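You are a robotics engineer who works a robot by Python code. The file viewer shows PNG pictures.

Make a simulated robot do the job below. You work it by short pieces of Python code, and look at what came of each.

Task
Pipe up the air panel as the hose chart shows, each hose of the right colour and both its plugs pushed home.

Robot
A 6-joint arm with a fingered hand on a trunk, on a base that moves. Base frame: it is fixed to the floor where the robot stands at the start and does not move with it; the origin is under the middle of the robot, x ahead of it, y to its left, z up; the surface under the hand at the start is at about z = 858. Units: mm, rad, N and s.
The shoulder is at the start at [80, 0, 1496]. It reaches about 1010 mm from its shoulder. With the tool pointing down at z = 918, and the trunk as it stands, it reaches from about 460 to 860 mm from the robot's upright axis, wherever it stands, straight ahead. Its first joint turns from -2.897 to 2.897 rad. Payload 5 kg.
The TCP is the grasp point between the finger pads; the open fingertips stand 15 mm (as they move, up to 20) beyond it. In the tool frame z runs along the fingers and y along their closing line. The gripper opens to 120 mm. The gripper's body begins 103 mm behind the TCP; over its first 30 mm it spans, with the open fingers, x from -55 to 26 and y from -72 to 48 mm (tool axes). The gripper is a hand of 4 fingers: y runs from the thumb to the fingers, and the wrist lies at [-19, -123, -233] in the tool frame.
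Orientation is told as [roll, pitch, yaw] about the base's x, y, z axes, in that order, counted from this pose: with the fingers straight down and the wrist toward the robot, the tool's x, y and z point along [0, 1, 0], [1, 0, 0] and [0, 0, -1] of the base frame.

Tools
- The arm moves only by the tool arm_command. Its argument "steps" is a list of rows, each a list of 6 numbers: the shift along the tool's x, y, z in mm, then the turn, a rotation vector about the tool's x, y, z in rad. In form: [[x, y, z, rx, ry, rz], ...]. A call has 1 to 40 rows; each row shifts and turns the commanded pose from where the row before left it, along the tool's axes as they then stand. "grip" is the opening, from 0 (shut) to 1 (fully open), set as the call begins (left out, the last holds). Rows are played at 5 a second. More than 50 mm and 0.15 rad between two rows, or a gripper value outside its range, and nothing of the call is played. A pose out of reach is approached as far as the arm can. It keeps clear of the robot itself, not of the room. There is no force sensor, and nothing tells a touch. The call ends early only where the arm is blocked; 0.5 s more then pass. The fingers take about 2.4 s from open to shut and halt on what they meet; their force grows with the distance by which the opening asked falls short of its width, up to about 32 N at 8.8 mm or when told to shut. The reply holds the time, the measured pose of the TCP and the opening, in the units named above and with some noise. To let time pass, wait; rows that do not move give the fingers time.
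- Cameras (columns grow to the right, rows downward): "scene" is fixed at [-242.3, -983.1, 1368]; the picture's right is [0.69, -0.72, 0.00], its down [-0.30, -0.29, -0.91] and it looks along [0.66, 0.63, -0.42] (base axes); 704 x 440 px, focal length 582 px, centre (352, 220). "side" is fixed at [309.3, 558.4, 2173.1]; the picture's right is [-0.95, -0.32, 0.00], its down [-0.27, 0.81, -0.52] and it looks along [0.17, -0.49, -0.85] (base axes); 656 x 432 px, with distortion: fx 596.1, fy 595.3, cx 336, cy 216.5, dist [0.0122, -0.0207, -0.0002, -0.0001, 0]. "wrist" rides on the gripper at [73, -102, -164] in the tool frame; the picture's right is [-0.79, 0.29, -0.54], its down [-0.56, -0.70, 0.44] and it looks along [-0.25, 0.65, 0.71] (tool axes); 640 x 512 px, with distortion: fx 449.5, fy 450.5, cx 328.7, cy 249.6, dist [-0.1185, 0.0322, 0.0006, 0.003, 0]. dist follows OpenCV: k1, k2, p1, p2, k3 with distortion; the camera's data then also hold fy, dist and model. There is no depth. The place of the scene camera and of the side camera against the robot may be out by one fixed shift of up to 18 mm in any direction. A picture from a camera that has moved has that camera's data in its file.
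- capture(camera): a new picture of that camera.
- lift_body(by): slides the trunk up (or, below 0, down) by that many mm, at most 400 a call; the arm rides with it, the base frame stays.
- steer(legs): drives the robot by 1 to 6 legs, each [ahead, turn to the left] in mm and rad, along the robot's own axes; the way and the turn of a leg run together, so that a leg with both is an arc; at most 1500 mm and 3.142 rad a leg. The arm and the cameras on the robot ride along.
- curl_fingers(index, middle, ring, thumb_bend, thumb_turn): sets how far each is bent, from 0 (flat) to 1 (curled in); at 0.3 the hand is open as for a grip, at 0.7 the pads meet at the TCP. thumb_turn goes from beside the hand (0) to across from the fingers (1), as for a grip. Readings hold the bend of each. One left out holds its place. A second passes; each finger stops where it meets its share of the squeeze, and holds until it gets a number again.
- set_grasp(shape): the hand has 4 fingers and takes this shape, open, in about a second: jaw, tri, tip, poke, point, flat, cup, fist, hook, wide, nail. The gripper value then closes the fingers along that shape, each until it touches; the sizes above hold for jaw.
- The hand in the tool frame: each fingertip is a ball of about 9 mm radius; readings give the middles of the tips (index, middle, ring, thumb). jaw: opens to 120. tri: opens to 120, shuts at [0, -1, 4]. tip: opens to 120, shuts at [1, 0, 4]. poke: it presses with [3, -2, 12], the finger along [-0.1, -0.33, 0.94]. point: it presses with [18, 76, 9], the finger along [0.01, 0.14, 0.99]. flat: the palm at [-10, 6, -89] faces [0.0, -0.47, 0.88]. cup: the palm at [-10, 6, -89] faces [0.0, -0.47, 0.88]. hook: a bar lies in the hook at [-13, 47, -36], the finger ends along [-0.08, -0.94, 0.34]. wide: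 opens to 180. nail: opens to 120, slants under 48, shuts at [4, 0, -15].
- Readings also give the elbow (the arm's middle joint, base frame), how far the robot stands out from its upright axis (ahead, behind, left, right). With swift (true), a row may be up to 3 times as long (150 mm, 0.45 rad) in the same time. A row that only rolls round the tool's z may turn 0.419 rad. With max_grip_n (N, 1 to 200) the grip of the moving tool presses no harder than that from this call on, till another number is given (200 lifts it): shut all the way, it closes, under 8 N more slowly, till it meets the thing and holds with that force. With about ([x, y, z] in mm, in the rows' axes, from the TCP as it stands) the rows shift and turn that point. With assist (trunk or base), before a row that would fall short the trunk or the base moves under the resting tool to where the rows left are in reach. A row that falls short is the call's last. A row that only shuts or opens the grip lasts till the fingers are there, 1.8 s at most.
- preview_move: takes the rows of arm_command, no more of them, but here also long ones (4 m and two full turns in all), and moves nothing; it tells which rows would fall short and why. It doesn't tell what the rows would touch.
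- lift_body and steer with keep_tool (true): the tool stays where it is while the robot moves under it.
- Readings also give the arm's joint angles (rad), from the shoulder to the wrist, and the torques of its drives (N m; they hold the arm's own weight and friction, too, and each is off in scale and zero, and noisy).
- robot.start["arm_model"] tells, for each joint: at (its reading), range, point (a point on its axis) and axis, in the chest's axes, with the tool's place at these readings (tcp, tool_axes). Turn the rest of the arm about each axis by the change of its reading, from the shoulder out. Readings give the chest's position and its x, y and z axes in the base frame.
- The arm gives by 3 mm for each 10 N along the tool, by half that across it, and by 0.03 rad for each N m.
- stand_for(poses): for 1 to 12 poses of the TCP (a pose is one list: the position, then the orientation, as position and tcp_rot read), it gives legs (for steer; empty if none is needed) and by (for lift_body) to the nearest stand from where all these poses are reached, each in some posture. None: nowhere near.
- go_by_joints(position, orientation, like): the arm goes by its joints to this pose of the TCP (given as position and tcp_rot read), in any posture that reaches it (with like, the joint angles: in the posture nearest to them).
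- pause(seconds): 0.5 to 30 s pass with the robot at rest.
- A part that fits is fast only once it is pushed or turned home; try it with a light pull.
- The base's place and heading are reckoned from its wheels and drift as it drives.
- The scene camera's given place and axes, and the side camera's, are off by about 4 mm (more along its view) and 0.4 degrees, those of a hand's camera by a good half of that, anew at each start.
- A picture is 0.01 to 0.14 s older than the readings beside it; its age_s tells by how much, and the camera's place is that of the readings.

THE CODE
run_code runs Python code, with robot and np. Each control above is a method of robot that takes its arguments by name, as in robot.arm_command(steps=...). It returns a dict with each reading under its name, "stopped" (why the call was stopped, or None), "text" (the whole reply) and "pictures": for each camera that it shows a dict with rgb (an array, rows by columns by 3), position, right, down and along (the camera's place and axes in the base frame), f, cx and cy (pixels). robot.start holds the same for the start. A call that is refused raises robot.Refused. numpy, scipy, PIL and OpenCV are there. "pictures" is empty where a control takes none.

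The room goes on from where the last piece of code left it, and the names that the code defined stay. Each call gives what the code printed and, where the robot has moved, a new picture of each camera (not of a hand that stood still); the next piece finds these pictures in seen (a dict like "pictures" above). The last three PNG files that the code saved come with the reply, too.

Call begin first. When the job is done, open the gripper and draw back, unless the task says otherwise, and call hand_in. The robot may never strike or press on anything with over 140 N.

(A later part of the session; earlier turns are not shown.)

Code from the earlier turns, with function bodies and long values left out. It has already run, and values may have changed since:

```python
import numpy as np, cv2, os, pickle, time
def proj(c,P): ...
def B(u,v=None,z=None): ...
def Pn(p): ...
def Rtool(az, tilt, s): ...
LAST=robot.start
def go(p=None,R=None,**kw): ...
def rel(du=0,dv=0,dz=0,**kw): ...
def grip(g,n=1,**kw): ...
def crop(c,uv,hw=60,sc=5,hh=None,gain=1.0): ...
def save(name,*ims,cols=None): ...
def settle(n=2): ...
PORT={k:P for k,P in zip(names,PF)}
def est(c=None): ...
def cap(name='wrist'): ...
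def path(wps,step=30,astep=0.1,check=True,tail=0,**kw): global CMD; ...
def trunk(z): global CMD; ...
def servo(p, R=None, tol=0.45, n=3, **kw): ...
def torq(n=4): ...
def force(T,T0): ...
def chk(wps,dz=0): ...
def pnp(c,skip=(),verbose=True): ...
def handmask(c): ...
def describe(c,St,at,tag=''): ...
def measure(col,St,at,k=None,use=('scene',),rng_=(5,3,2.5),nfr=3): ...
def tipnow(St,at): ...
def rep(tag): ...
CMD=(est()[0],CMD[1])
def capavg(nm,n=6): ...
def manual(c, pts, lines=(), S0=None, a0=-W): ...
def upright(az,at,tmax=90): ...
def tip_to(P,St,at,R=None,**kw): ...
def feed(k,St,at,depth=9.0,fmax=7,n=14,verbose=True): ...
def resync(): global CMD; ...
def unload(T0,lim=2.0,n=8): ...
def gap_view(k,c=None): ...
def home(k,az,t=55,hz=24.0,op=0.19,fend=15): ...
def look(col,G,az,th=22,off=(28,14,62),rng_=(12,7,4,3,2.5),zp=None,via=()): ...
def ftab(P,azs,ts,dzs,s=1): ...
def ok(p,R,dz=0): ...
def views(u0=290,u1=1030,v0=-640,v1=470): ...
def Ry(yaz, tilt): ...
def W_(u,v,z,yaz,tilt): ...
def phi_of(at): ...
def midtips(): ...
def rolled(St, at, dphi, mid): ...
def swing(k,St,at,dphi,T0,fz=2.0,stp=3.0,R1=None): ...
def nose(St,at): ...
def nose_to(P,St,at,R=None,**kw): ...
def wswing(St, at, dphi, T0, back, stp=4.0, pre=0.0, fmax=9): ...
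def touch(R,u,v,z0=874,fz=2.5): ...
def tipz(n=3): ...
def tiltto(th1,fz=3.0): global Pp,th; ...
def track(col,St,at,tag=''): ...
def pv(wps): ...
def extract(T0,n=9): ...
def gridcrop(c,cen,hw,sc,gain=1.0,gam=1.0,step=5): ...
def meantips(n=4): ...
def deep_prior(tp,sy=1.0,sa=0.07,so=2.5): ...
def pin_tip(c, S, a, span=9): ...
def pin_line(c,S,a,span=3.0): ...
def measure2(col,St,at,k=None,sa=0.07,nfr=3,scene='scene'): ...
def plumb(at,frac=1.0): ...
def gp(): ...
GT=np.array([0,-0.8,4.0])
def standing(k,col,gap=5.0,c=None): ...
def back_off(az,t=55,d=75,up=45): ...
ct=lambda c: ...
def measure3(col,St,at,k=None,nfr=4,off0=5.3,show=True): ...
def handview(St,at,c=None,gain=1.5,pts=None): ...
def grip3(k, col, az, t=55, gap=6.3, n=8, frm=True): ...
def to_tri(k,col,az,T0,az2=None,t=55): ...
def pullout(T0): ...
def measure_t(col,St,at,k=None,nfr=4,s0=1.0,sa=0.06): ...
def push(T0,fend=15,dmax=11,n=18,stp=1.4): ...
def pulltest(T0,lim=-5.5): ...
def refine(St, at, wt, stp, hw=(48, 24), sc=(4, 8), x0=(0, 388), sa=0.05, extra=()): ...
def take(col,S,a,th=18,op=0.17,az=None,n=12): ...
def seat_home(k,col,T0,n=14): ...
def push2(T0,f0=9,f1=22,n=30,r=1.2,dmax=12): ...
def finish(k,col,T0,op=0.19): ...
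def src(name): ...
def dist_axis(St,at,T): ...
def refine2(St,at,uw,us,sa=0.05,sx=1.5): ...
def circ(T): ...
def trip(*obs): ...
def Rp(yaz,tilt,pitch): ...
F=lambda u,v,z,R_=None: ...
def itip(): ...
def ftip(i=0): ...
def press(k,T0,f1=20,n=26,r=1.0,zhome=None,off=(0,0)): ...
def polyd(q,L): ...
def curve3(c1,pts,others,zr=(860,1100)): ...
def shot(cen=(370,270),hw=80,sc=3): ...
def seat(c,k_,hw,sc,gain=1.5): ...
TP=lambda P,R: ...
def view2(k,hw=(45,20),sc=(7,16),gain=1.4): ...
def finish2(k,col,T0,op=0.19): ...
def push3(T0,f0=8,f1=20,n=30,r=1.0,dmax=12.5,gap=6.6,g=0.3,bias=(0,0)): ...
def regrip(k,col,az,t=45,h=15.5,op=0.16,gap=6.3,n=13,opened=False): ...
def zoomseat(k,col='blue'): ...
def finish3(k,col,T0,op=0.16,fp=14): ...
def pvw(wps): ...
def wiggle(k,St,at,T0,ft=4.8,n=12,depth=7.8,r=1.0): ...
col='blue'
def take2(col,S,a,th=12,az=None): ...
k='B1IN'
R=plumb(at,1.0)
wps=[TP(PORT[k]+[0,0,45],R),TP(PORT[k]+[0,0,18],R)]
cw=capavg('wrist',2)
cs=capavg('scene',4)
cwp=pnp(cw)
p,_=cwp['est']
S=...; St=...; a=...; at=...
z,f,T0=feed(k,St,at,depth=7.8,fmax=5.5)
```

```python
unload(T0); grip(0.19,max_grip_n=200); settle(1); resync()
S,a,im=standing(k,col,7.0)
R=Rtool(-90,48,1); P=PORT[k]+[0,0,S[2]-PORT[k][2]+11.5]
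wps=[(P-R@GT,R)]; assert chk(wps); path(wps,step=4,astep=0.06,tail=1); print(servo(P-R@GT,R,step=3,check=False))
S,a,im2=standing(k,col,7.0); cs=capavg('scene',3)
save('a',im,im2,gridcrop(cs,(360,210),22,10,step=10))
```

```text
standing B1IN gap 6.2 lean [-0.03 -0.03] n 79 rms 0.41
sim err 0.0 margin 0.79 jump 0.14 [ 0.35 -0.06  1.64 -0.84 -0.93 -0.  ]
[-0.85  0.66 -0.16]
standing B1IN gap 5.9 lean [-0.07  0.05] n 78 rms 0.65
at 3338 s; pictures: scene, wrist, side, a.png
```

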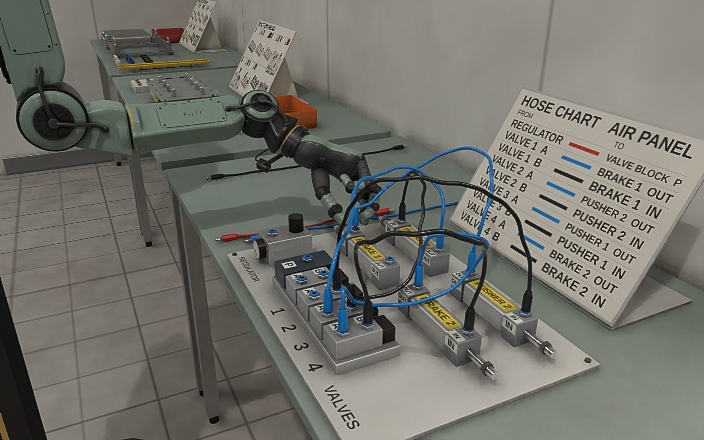

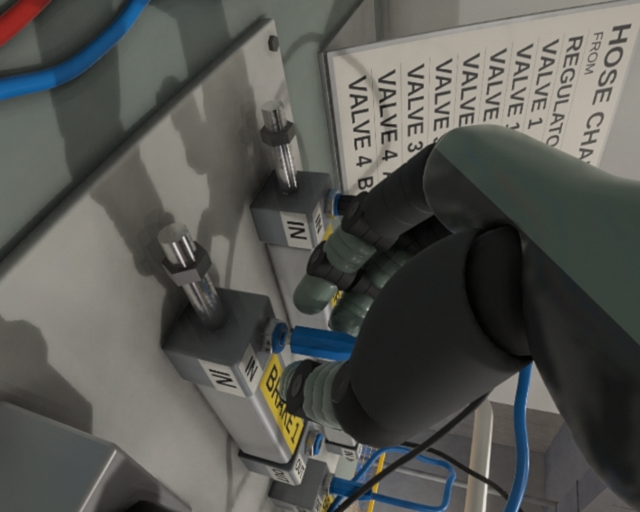

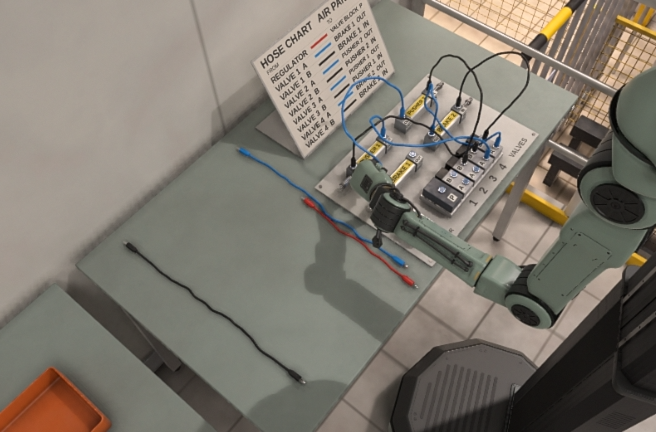

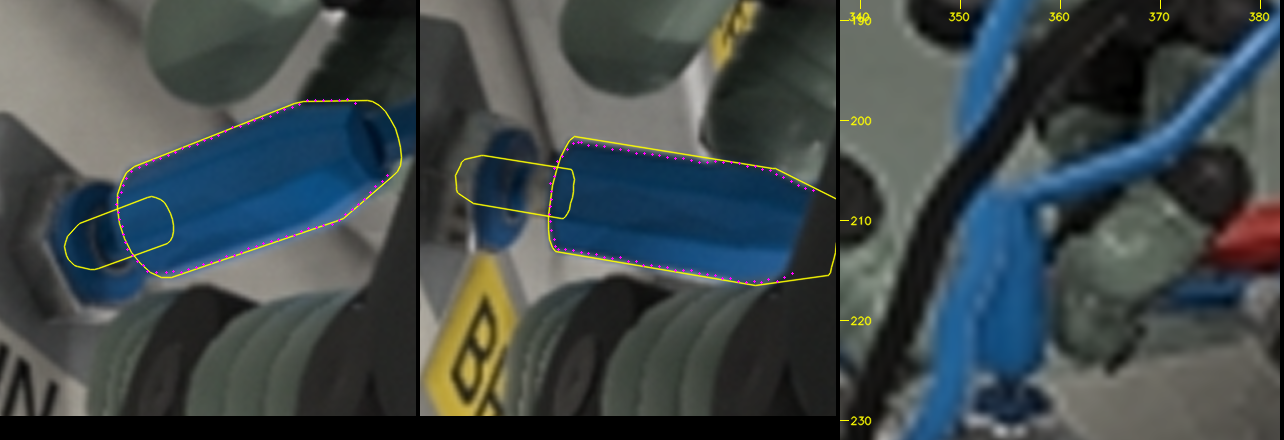

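```python
for az_ in (-72,-80,-90):
  for t_ in (45,52,60):
    R_=Rtool(az_,t_,1); P_=PORT['2A']+[0,0,18]
    wps=[(B(470,-200,1050)-R_@GT,R_),(B(370,-290,1020)-R_@GT,R_),(P_+[0,0,30]-R_@GT,R_),(P_-R_@GT,R_)]
    print(az_,t_,end=' '); ok_=chk(wps); print('   ',pvw(wps),Pn(wps[-1][0]+R_@np.array([73,-102,-164.])))
```

```text
-72 45 sim err 0.0 margin 0.34 jump 0.19 [ 1.36 -0.24  1.85  0.65 -0.84 -1.85]
    ok [ 238.95 -190.69  999.13]
-72 52 sim err 0.0 margin 0.36 jump 0.20 [ 1.34 -0.28  1.83  0.72 -0.68 -2.  ]
    ok [ 236.81 -184.11  977.86]
-72 60 sim err 0.0 margin 0.41 jump 0.23 [ 1.32 -0.32  1.78  0.9  -0.51 -2.25]
    row 3, 4, 5, 6, 7, 8, 9 (row 3: the arm would meet the robot's body; short by 43.0 mm and 0.105 rad; another posture of the arm reaches the last pose; [ 235.37 -179.68  952.73]
-80 45 sim err 0.0 margin 0.35 jump 0.14 [ 1.27 -0.26  1.87  0.43 -0.71 -1.56]
    ok [ 258.6  -171.24  999.13]
-80 52 sim err 0.0 margin 0.38 jump 0.18 [ 1.23 -0.3   1.84  0.43 -0.54 -1.63]
    row 4, 5, 6, 7 (row 4: the arm would meet the robot's body; short by 21.0 mm and 0.0 rad; another posture of the arm reaches the last pose; with assis [ 257.4  -164.43  977.86]
-80 60 sim err 0.0 margin 0.43 jump 0.26 [ 1.19 -0.33  1.78  0.46 -0.33 -1.74]
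    row 3, 4, 5, 6, 7, 8, 9 (row 3: the arm would meet the robot's body; short by 20.0 mm and 0.035 rad; another posture of the arm reaches the last pose; [ 256.59 -159.83  952.73]
-90 45 sim err 0.0 margin 0.37 jump 0.14 [ 1.14 -0.26  1.87  0.06 -0.64 -1.1 ]
    ok [ 286.65 -151.07  999.13]
-90 52 sim err 0.0 margin 0.40 jump 0.15 [ 1.09 -0.29  1.83 -0.13 -0.49 -0.98]
    row 5, 6 (row 5: the arm would meet the robot's body; short by 30.0 mm and 0.0 rad; another posture of the arm reaches the last pose; with assist the  [ 286.65 -144.16  977.86]
-90 60 sim err 0.0 margin 0.46 jump 0.16 [ 1.02 -0.31  1.77 -0.5  -0.35 -0.69]
    row 4, 5, 6, 7, 8, 9 (row 4: the arm would meet the robot's body; short by 21.0 mm and 0.0 rad; another posture of the arm reaches the last pose; with [ 286.65 -139.5   952.73]
at 3338 s; pictures: scene, wrist, side
```

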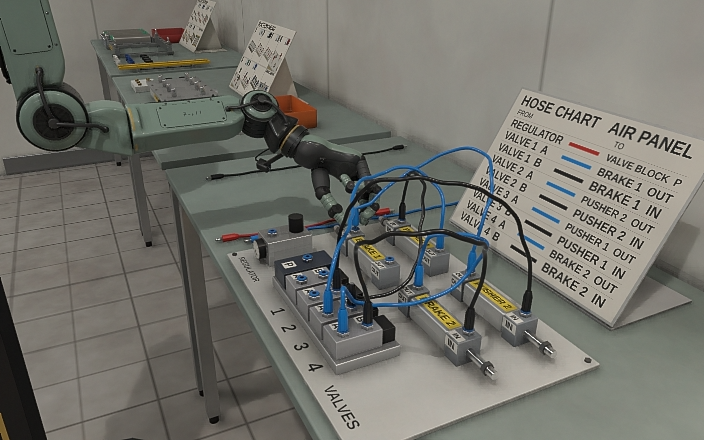

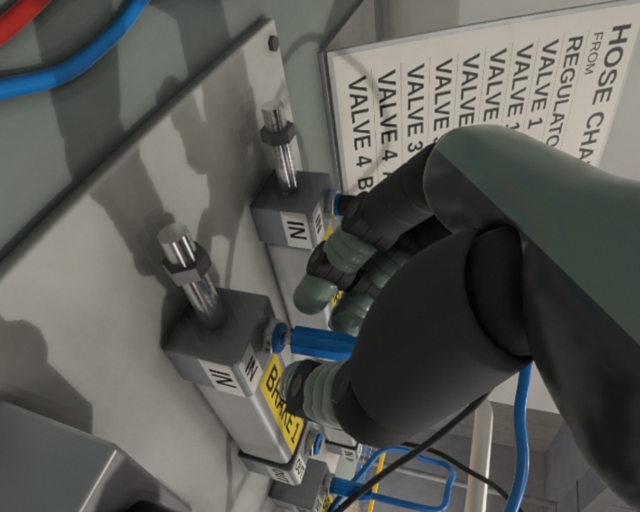

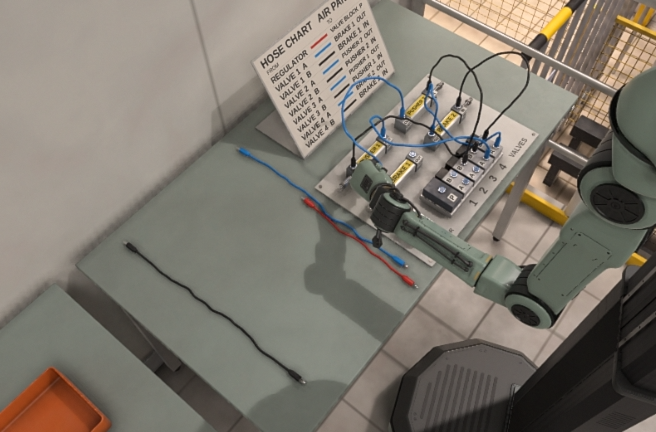

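```python
R=Rtool(-90,56,1); P=S-a*12.0
go(P-R@GT,R,step=3,astep=0.05,check=False); print(servo(P-R@GT,R,step=3,check=False))
S,a,im=standing(k,col,6.2)
T0=torq(4); grip(0,max_grip_n=8); settle(2)
c=pnp(cap(),skip=(k,),verbose=False); p,R=c['est']; St,at=R.T@(S-p),R.T@a
print('grip3 w',LAST['gripper_width'],LAST['fingertips'],'St',St); i1=handview(St,at,c)
pullout(T0); print(LAST['gripper_width'],LAST['fingertips'])
save('a',im,i1,handview(St,at,cap()))
```

```text
[ 0.49  0.03 -0.26]
standing B1IN gap 6.5 lean [-0.01  0.02] n 71 rms 0.56
grip3 w 8.4 [[11.4, 10.1, 5.3], [-10.7, 8.3, 3.6], [-33.7, -7.5, -75.0], [0.3, -18.6, 2.5]] St [ 9.36 -2.73  9.75]
out 1.6:-4.2 1.8:-5.4 5.9:0.9 8.4:0.2 9.0:-0.1 11.0:-0.0
5.9 [[10.9, 9.5, 4.9], [-10.9, 6.9, 4.4], [-32.6, -5.1, -78.7], [-2.2, -17.1, 2.4]]
at 3354 s; pictures: scene, wrist, side, a.png
```

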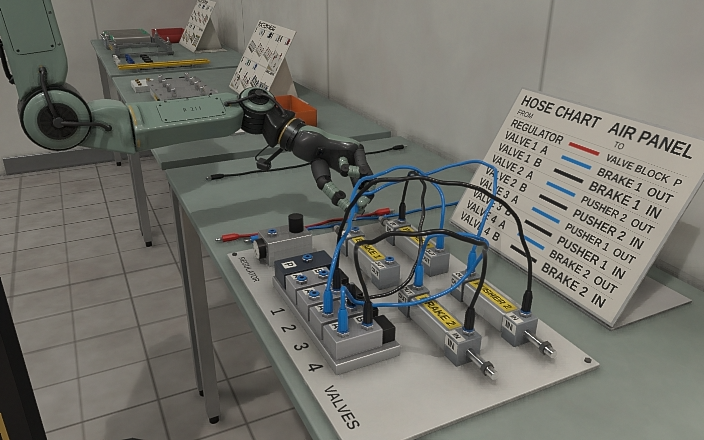

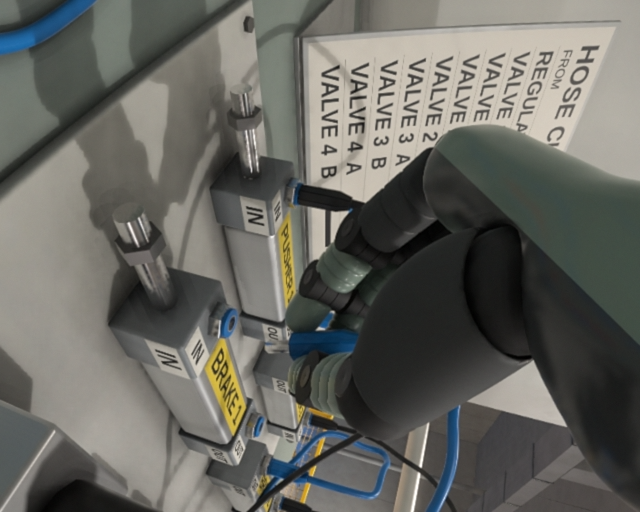

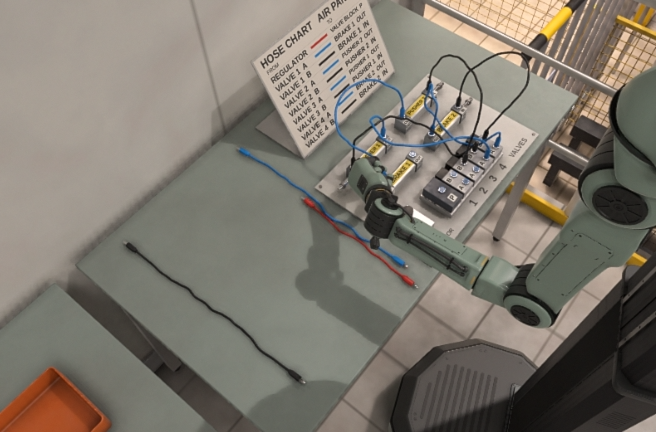

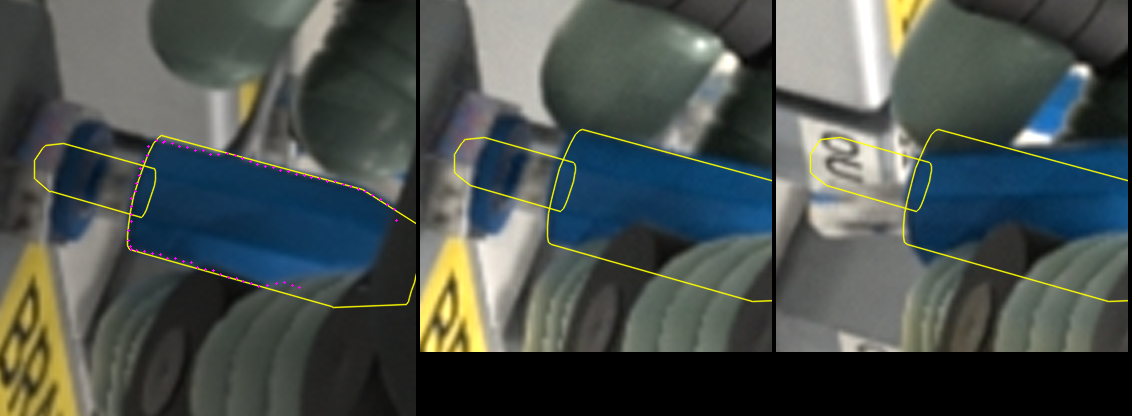

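```python
grip(0,max_grip_n=11)
k='2A'; az=-72; R=Rtool(az,42,1)
wps=[TP(B(520,-150,985),Rtool(-85,50,1)),TP(B(440,-190,1020),Rtool(-75,45,1)),TP(B(385,-240,1005),R)]
assert chk(wps); path(wps,step=16,astep=0.07,tail=2)
cw=capavg('wrist',2); cs=capavg('scene',4); print(LAST['gripper_width'],LAST['fingertips'])
save('a',gridcrop(cw,(305,335),50,7,step=10,gain=1.6,gam=0.8),gridcrop(cs,proj(cs,est()[0])[0],25,14,step=5,gain=1.3))
```

```text
sim err 0.0 margin 0.31 jump 0.19 [ 1.2  -0.35  2.24  0.41 -1.04 -1.47]
0.0 [[10.7, 7.4, 4.9], [-12.3, 0.6, 3.4], [-32.6, -5.1, -78.7], [-2.9, -12.0, 1.5]]
at 3362 s; pictures: scene, wrist, side, a.png
```

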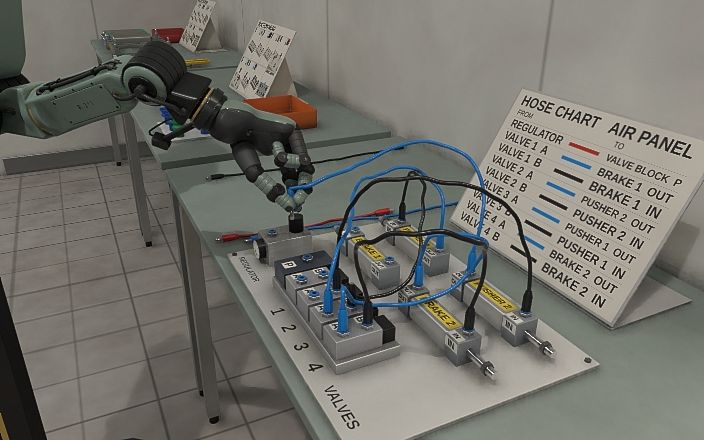

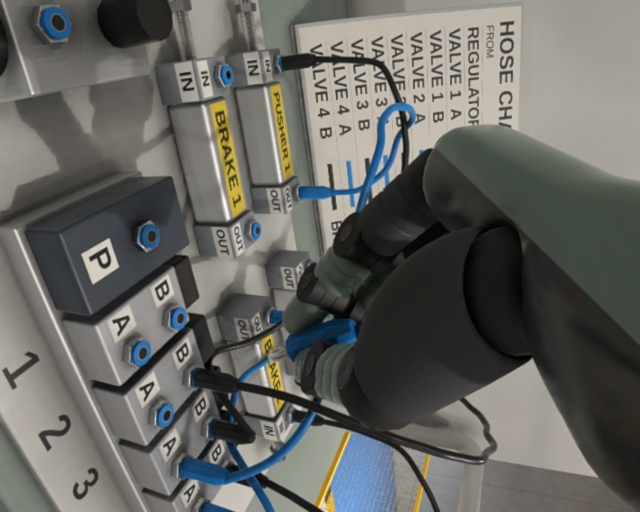

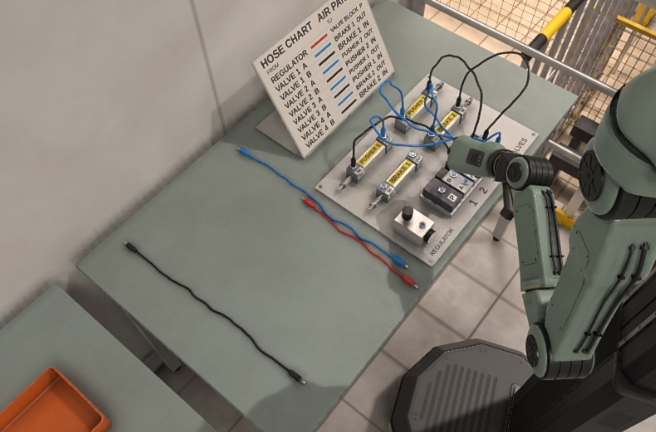

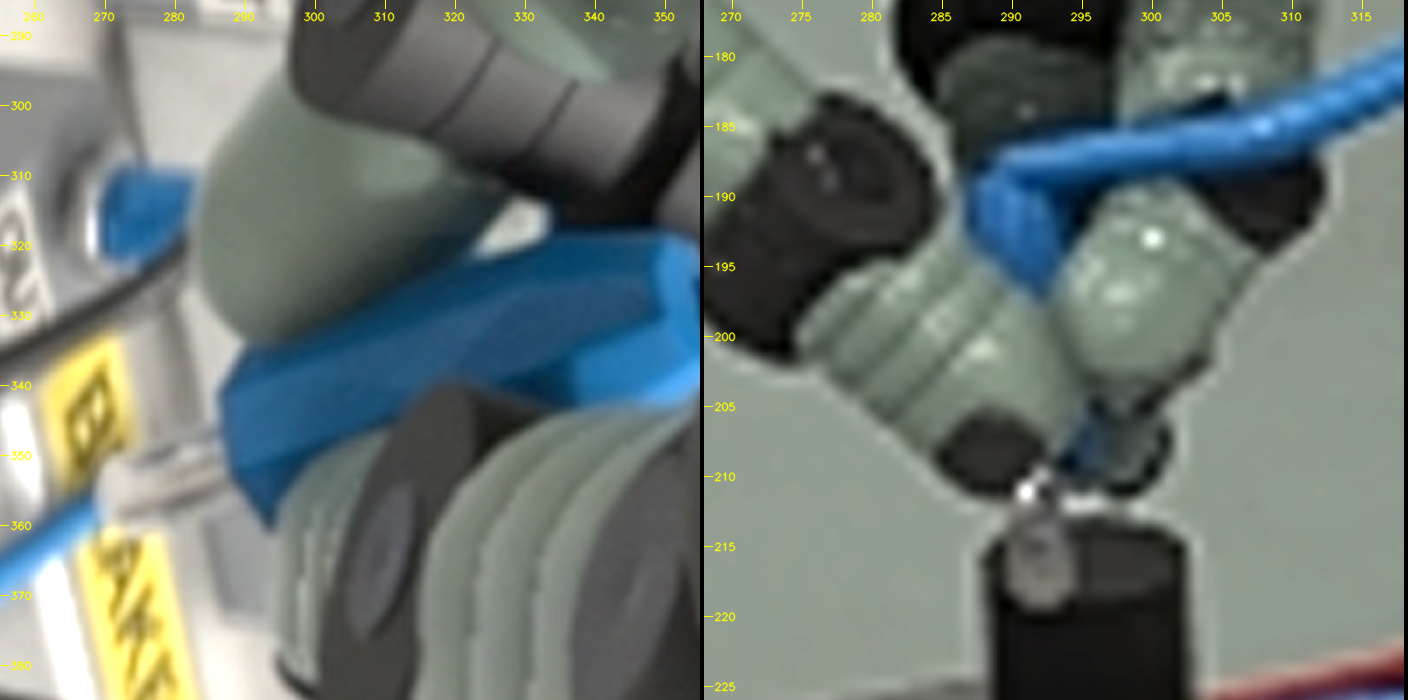

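```python
cwp=pnp(cw); p,_=cwp['est']
St,at,S,a=manual(cwp,[(cwp,15.2,(271,355)),(cs,15.2,(292.2,218.5)),(cwp,-32,(353,329)),(cs,-32,(288.5,189))],[],S0=p)
print('axis',Pn(a))
R=plumb(at,1.0)
wps=[TP(B(378,-275,985),R),TP(PORT[k]+B(-6,12,38),R),TP(PORT[k]+[0,0,20],R)]
assert chk(wps); print(pvw(wps)); path(wps,step=10,astep=0.06,tail=2)
cw=capavg('wrist',2); cs=capavg('scene',4); print(LAST['gripper_width'],LAST['fingertips'])
save('a',gridcrop(cw,(305,335),50,7,step=10,gain=1.6,gam=0.8),gridcrop(cs,proj(cs,est()[0])[0],25,14,step=5,gain=1.3))
```

```text
pnp ['REG', 'P', '1A', '1B', '2A', 'B1IN'] shift [0.43 0.3  0.43] res 0.13
res [-0.2  0.1  0.6  0.5  0.  -0.  -0.2 -1. ]
manual S [ 6.84 -4.95  9.96] phi 71.2 yaw -10.0 grip 7.8 off [ 0.43 -2.19 -0.56] w 0.0
axis [-0.05 -0.42 -0.9 ]
sim err 0.0 margin 0.35 jump 0.09 [ 1.51 -0.02  1.79  0.78 -1.35 -1.54]
ok
0.0 [[12.3, 8.3, 5.1], [-12.3, 1.7, 1.1], [-32.6, -5.1, -78.7], [-2.9, -12.0, 1.5]]
at 3372 s; pictures: scene, wrist, side, a.png
```

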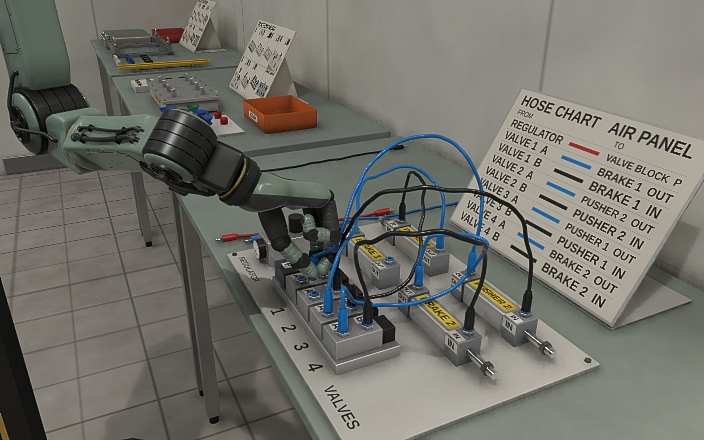

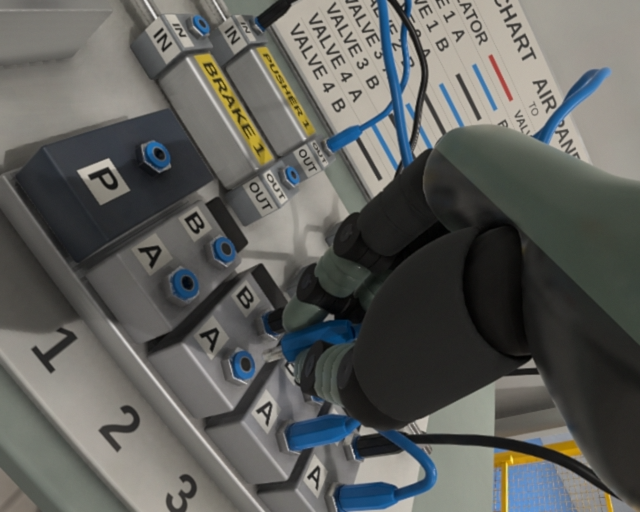

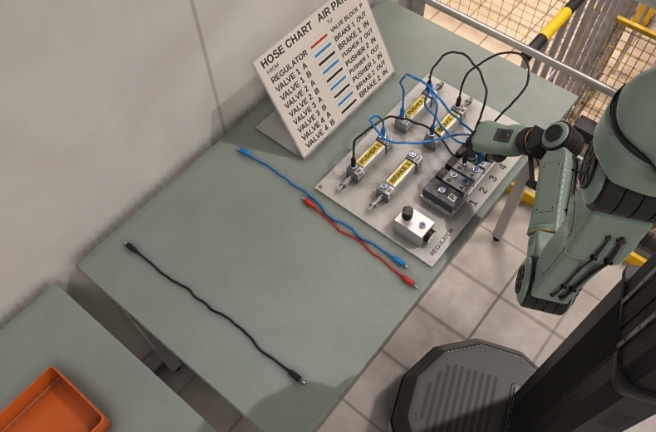

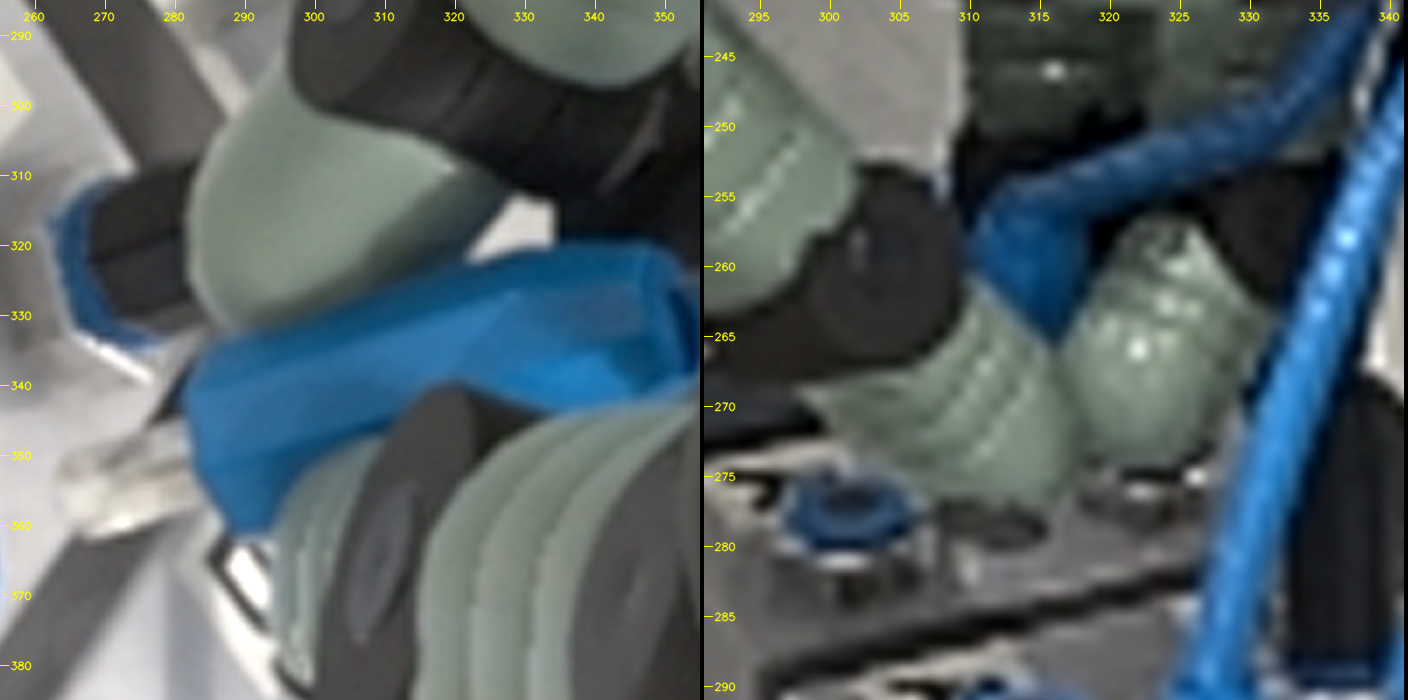

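```python
cs=capavg('scene',8)
save('a',gridcrop(cs,(313,282),16,22,step=2,gain=1.8), *view2(k)[:2])
print(proj(cs,PORT[k]))
```

```text
tip-port [-0.21  0.35 19.12] axis [-0.  0. -1.]
[[313.75 292.33]]
at 3374 s; pictures: a.png
```

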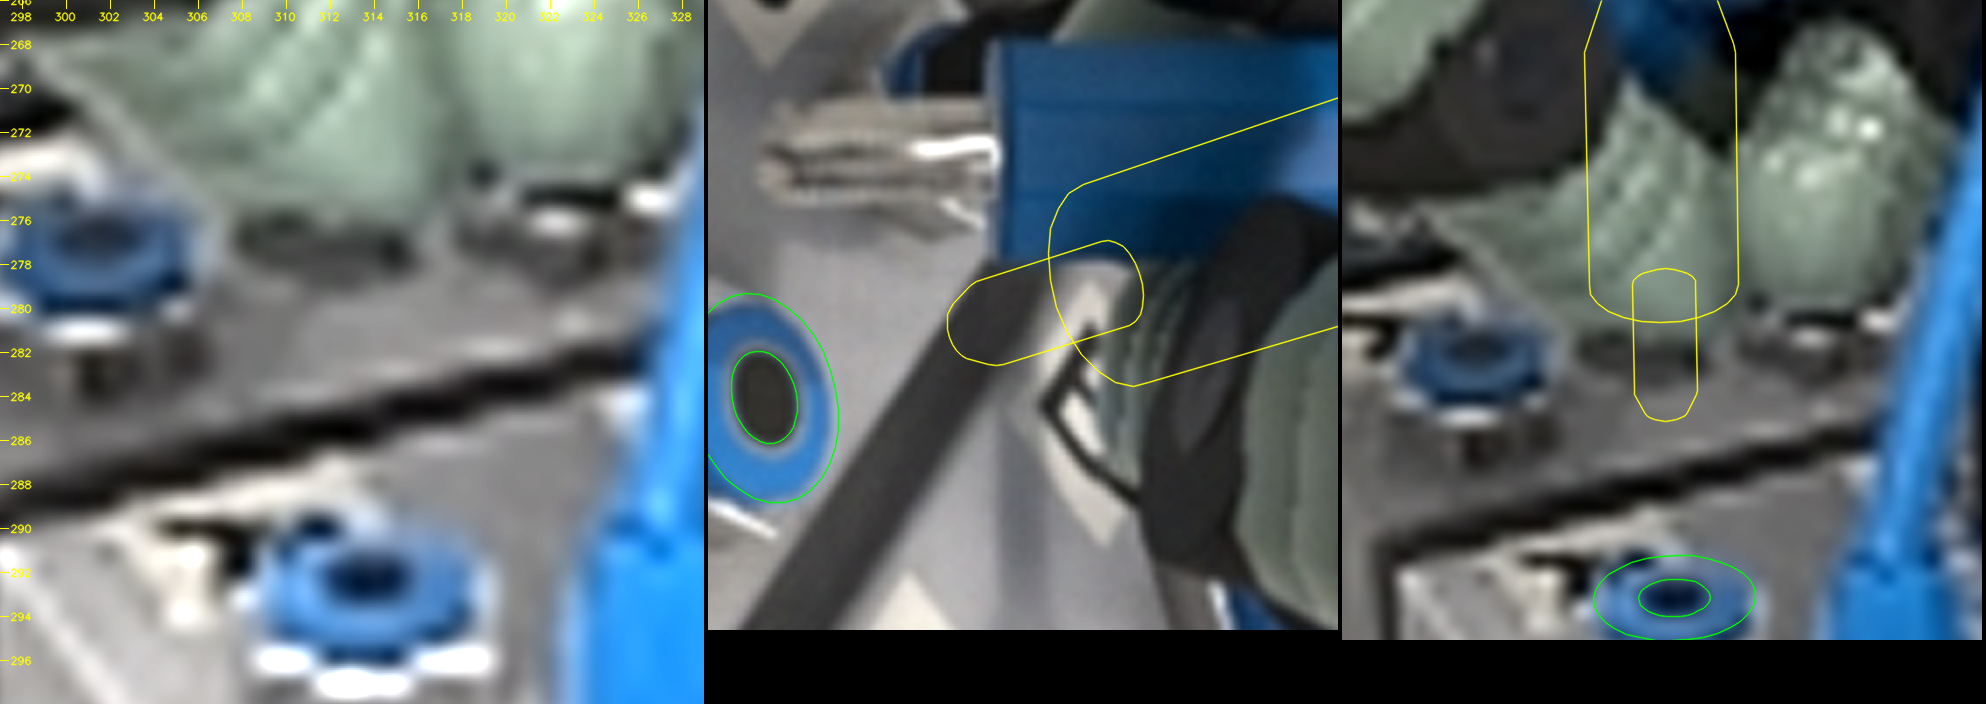

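```python
cw=cap(); cs=capavg('scene',3); sd=capavg('side',3); print(LAST['gripper_width'],LAST['fingertips'],LAST['time'])
save('a',gridcrop(cw,(305,335),70,5,step=10,gain=1.6,gam=0.8),gridcrop(cs,(310,262),35,10,step=5,gain=1.3)); save('b',cw['rgb'])
```

```text
0.0 [[12.3, 8.3, 5.1], [-12.3, 1.7, 1.1], [-32.6, -5.1, -78.7], [-2.9, -12.0, 1.5]] 3369.4
at 3374 s; pictures: a.png, b.png
```

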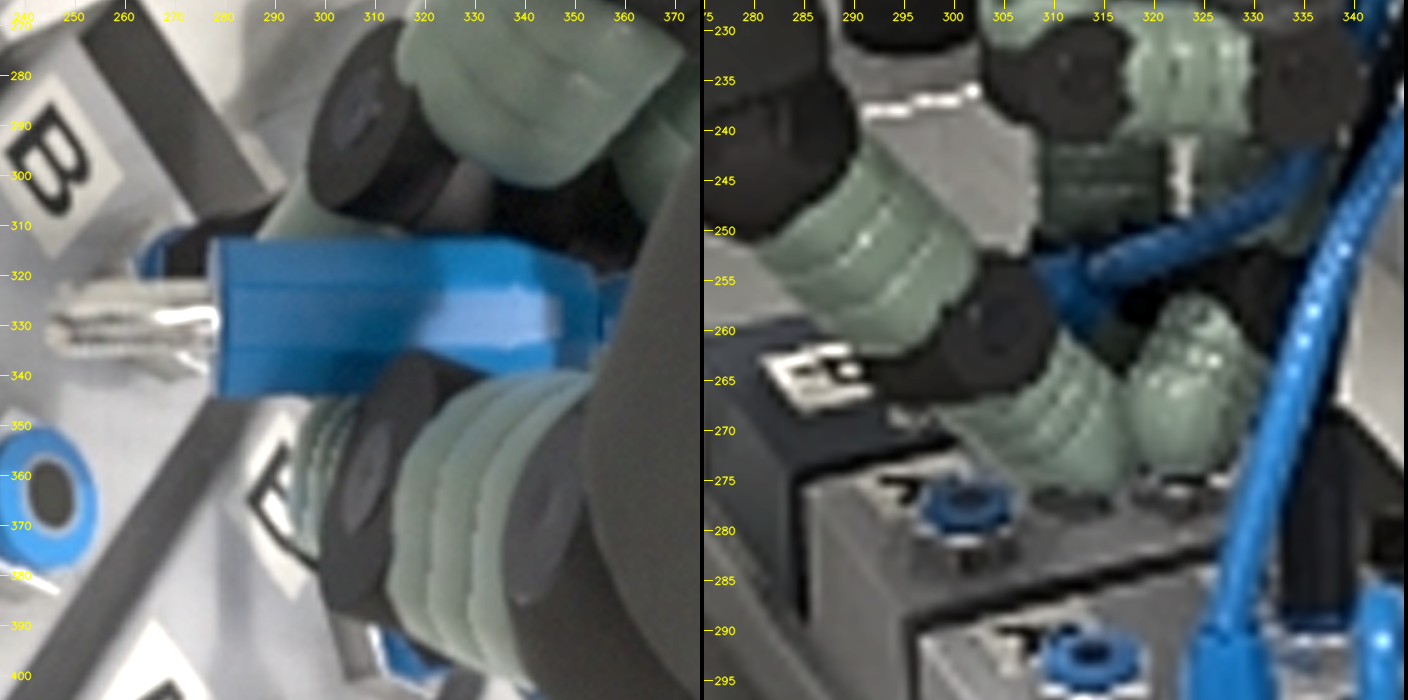

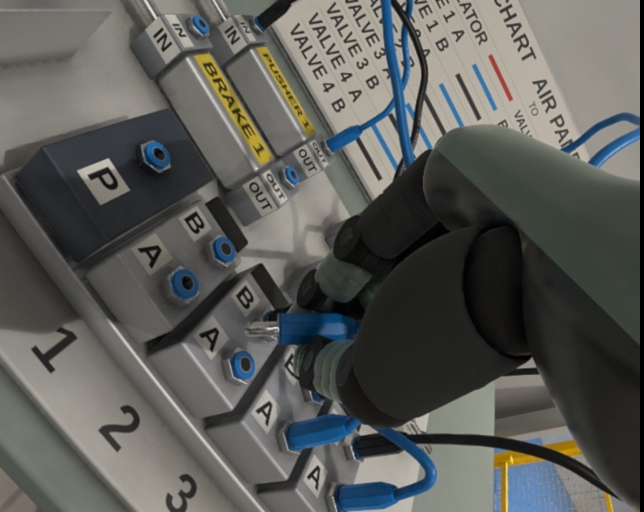

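```python
resync()
wps=[(CMD[0]+B(0,10,50),CMD[1]),(CMD[0]+B(30,50,130),Rtool(-75,20,1))]
assert chk(wps); path(wps,step=10,astep=0.06,tail=2)
cw=cap(); cs=capavg('scene',3); print(LAST['gripper_width'],LAST['fingertips'])
save('a',gridcrop(cw,(305,335),100,3.5,step=20,gain=1.6,gam=0.8),gridcrop(cs,proj(cs,est()[0])[0],50,7,step=10,gain=1.3))
```

```text
sim err 0.0 margin 0.36 jump 0.09 [ 1.26  0.04  2.19  0.47 -1.65 -1.11]
0.0 [[9.6, 2.0, 3.8], [-12.3, 2.7, 2.7], [-32.6, -5.1, -78.7], [-1.3, -10.1, 2.5]]
at 3378 s; pictures: scene, wrist, side, a.png
```

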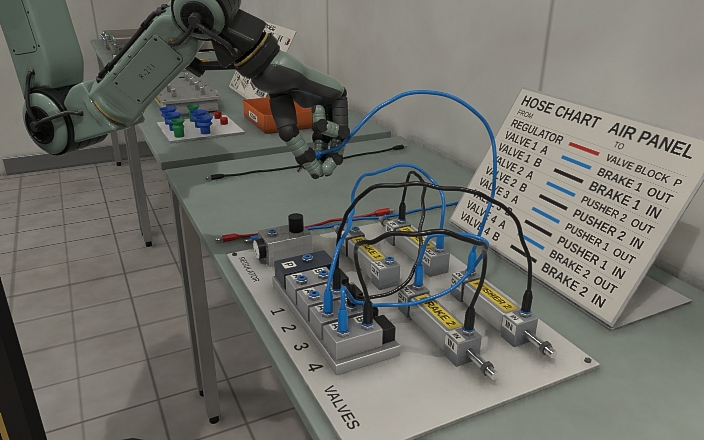

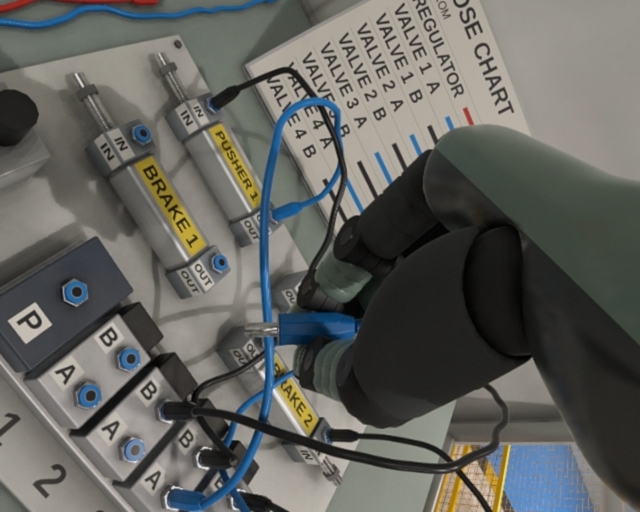

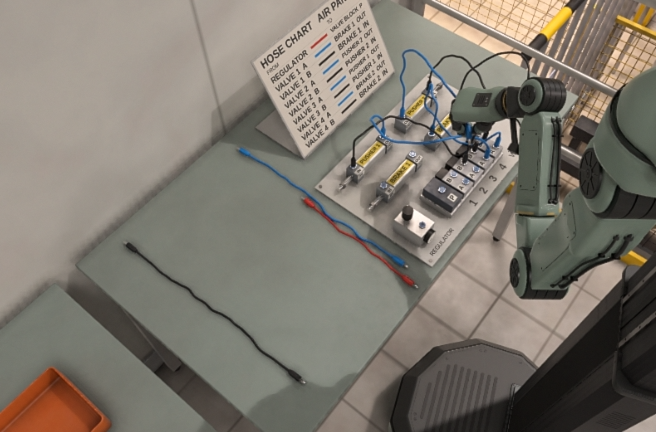

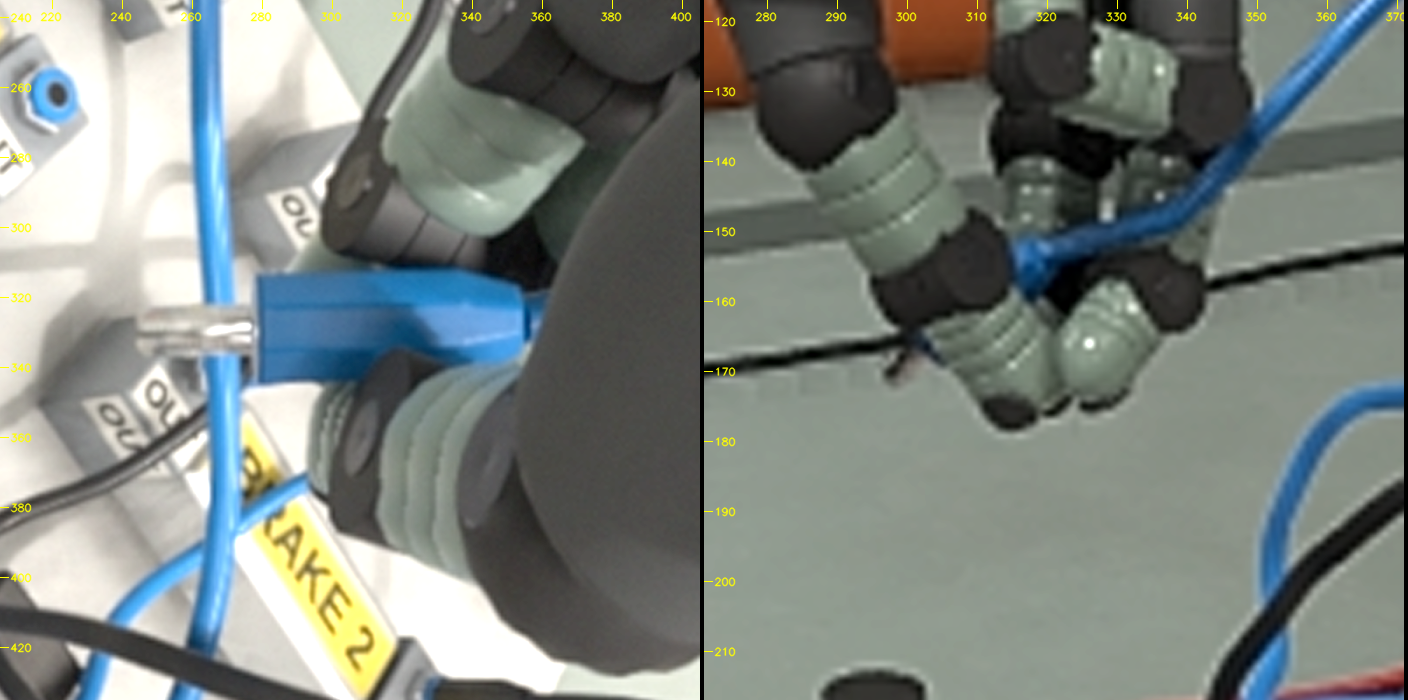

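```python
wps=[(B(500,-190,1085),Rtool(-80,20,1)),(B(630,-90,1085),Rtool(-90,18,1))]
assert chk(wps); path(wps,step=14,astep=0.06,tail=1); i1=crop(cap(),(305,335),100,2.5,gain=1.4)
trunk(1385); print('elbow',Pn(np.array(LAST['elbow'])))
wps=[(B(735,-40,1010),Rtool(-100,18,1)),(B(758,-20,925),Rtool(-105,18,1))]
assert chk(wps); path(wps,step=12,astep=0.06,tail=1); i2=crop(cap(),(305,335),100,2.5,gain=1.4); save('a',i1,i2); print('elbow',Pn(np.array(LAST['elbow'])))
```

```text
sim err 0.0 margin 0.36 jump 0.10 [ 0.5   0.24  1.92 -0.16 -1.47 -0.29]
elbow [ 293.62   -6.47 1044.5 ]
sim err 0.0 margin 0.19 jump 0.11 [ 0.29  0.56  1.38 -0.45 -1.39  0.17]
elbow [ 321.45   46.02 1062.7 ]
at 3391 s; pictures: scene, wrist, side, a.png
```

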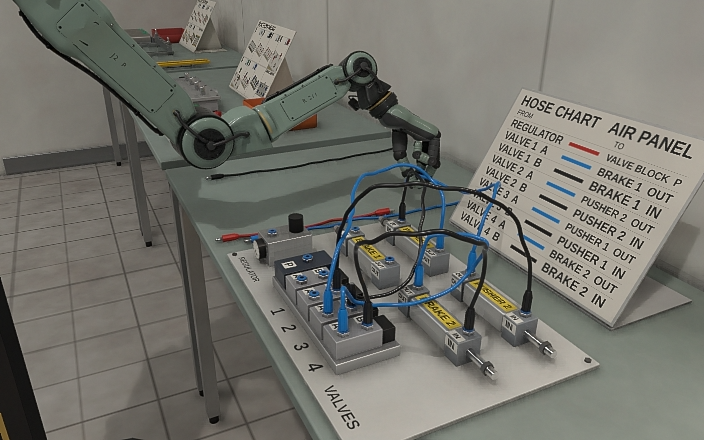

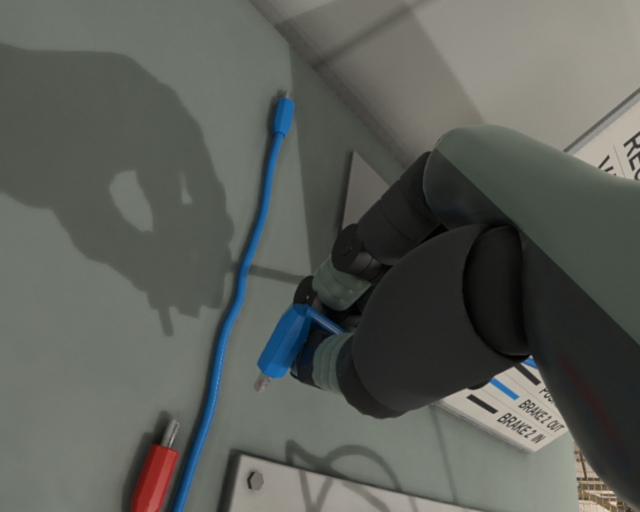

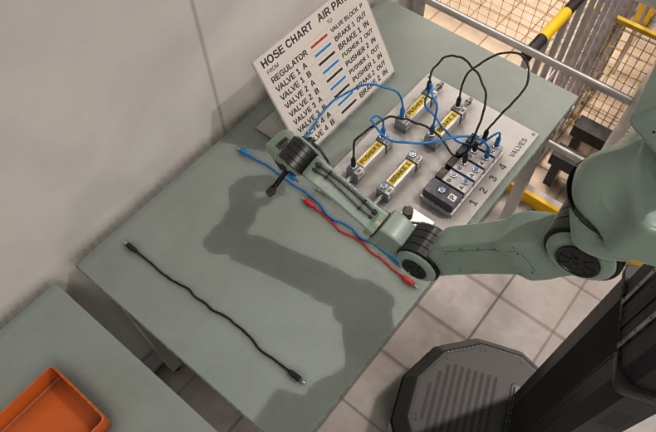

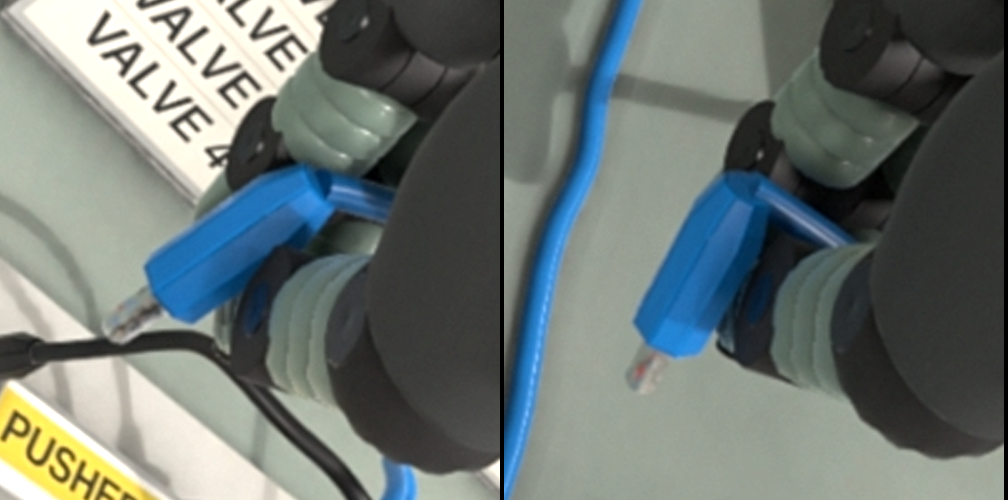

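```python
wps=[(B(772,40,915),Rtool(-105,14,1))]
assert chk(wps); path(wps,step=7,astep=0.06,tail=3)
cw=cap(); cs=capavg('scene',4); sd=capavg('side',4)
save('a',gridcrop(cw,(295,345),70,5,step=10,gain=1.5),gridcrop(cs,proj(cs,est()[0])[0],25,14,step=5,gain=1.3),gridcrop(sd,proj(sd,est()[0])[0],25,14,step=5,gain=1.3))
```

```text
sim err 0.0 margin 0.62 jump 0.04 [ 0.21  0.6   1.3  -0.43 -1.37  0.29]
at 3394 s; pictures: scene, wrist, side
```

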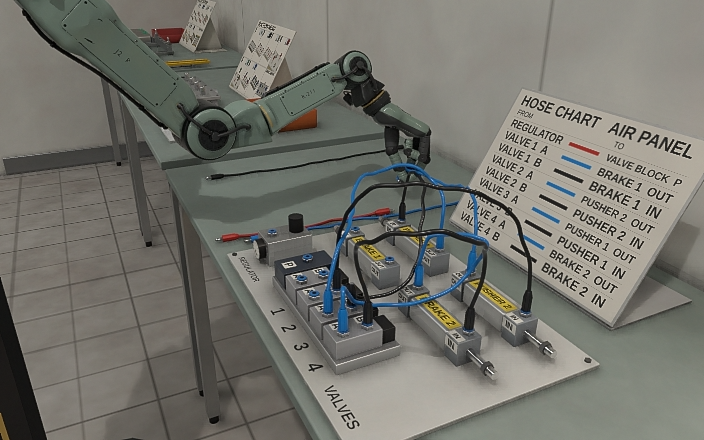

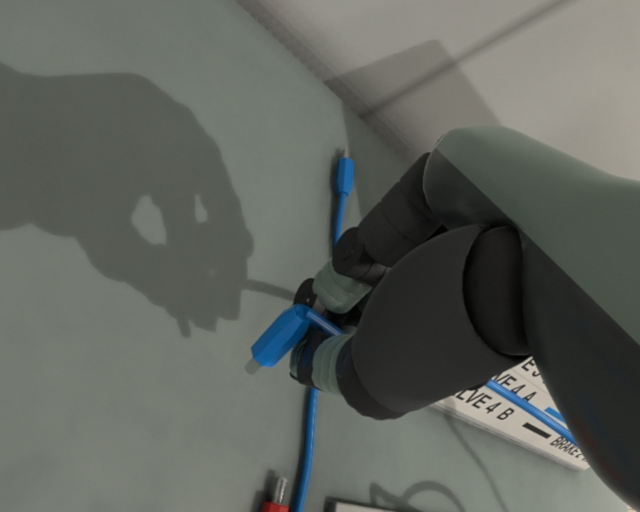

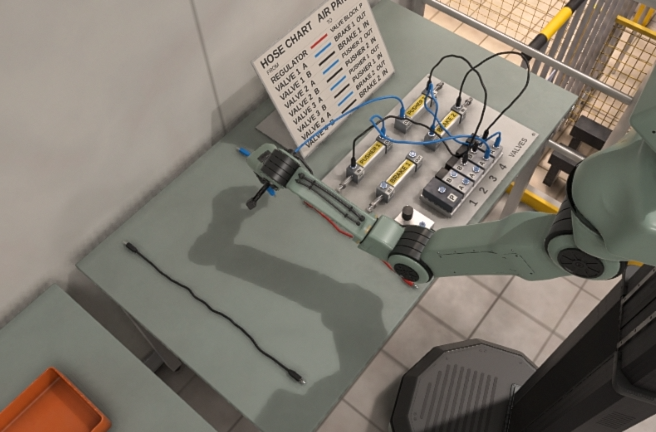

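```python
go(B(775,52,880),step=7); T0=torq(4)
for i in range(6):
    rel(0,-1,-2.2,check=False); f=force(torq(2),T0)
    if f[2]>2: break
print(Pn(est()[0]),f); i1=crop(cap(),(290,335),100,2.5,gain=1.4)
rel(-2,-10,0,step=4,check=False,tail=1); i2=crop(cap(),(290,335),100,2.5,gain=1.4)
grip(0.3,max_grip_n=200); settle(2); resync(); i3=crop(cap(),(290,335),100,2.5,gain=1.4); save('a',i1,i2,i3)
```

```text
[774.42  45.94 867.77] [-0.34 -0.38  2.66]
at 3412 s; pictures: scene, wrist, side, a.png
```

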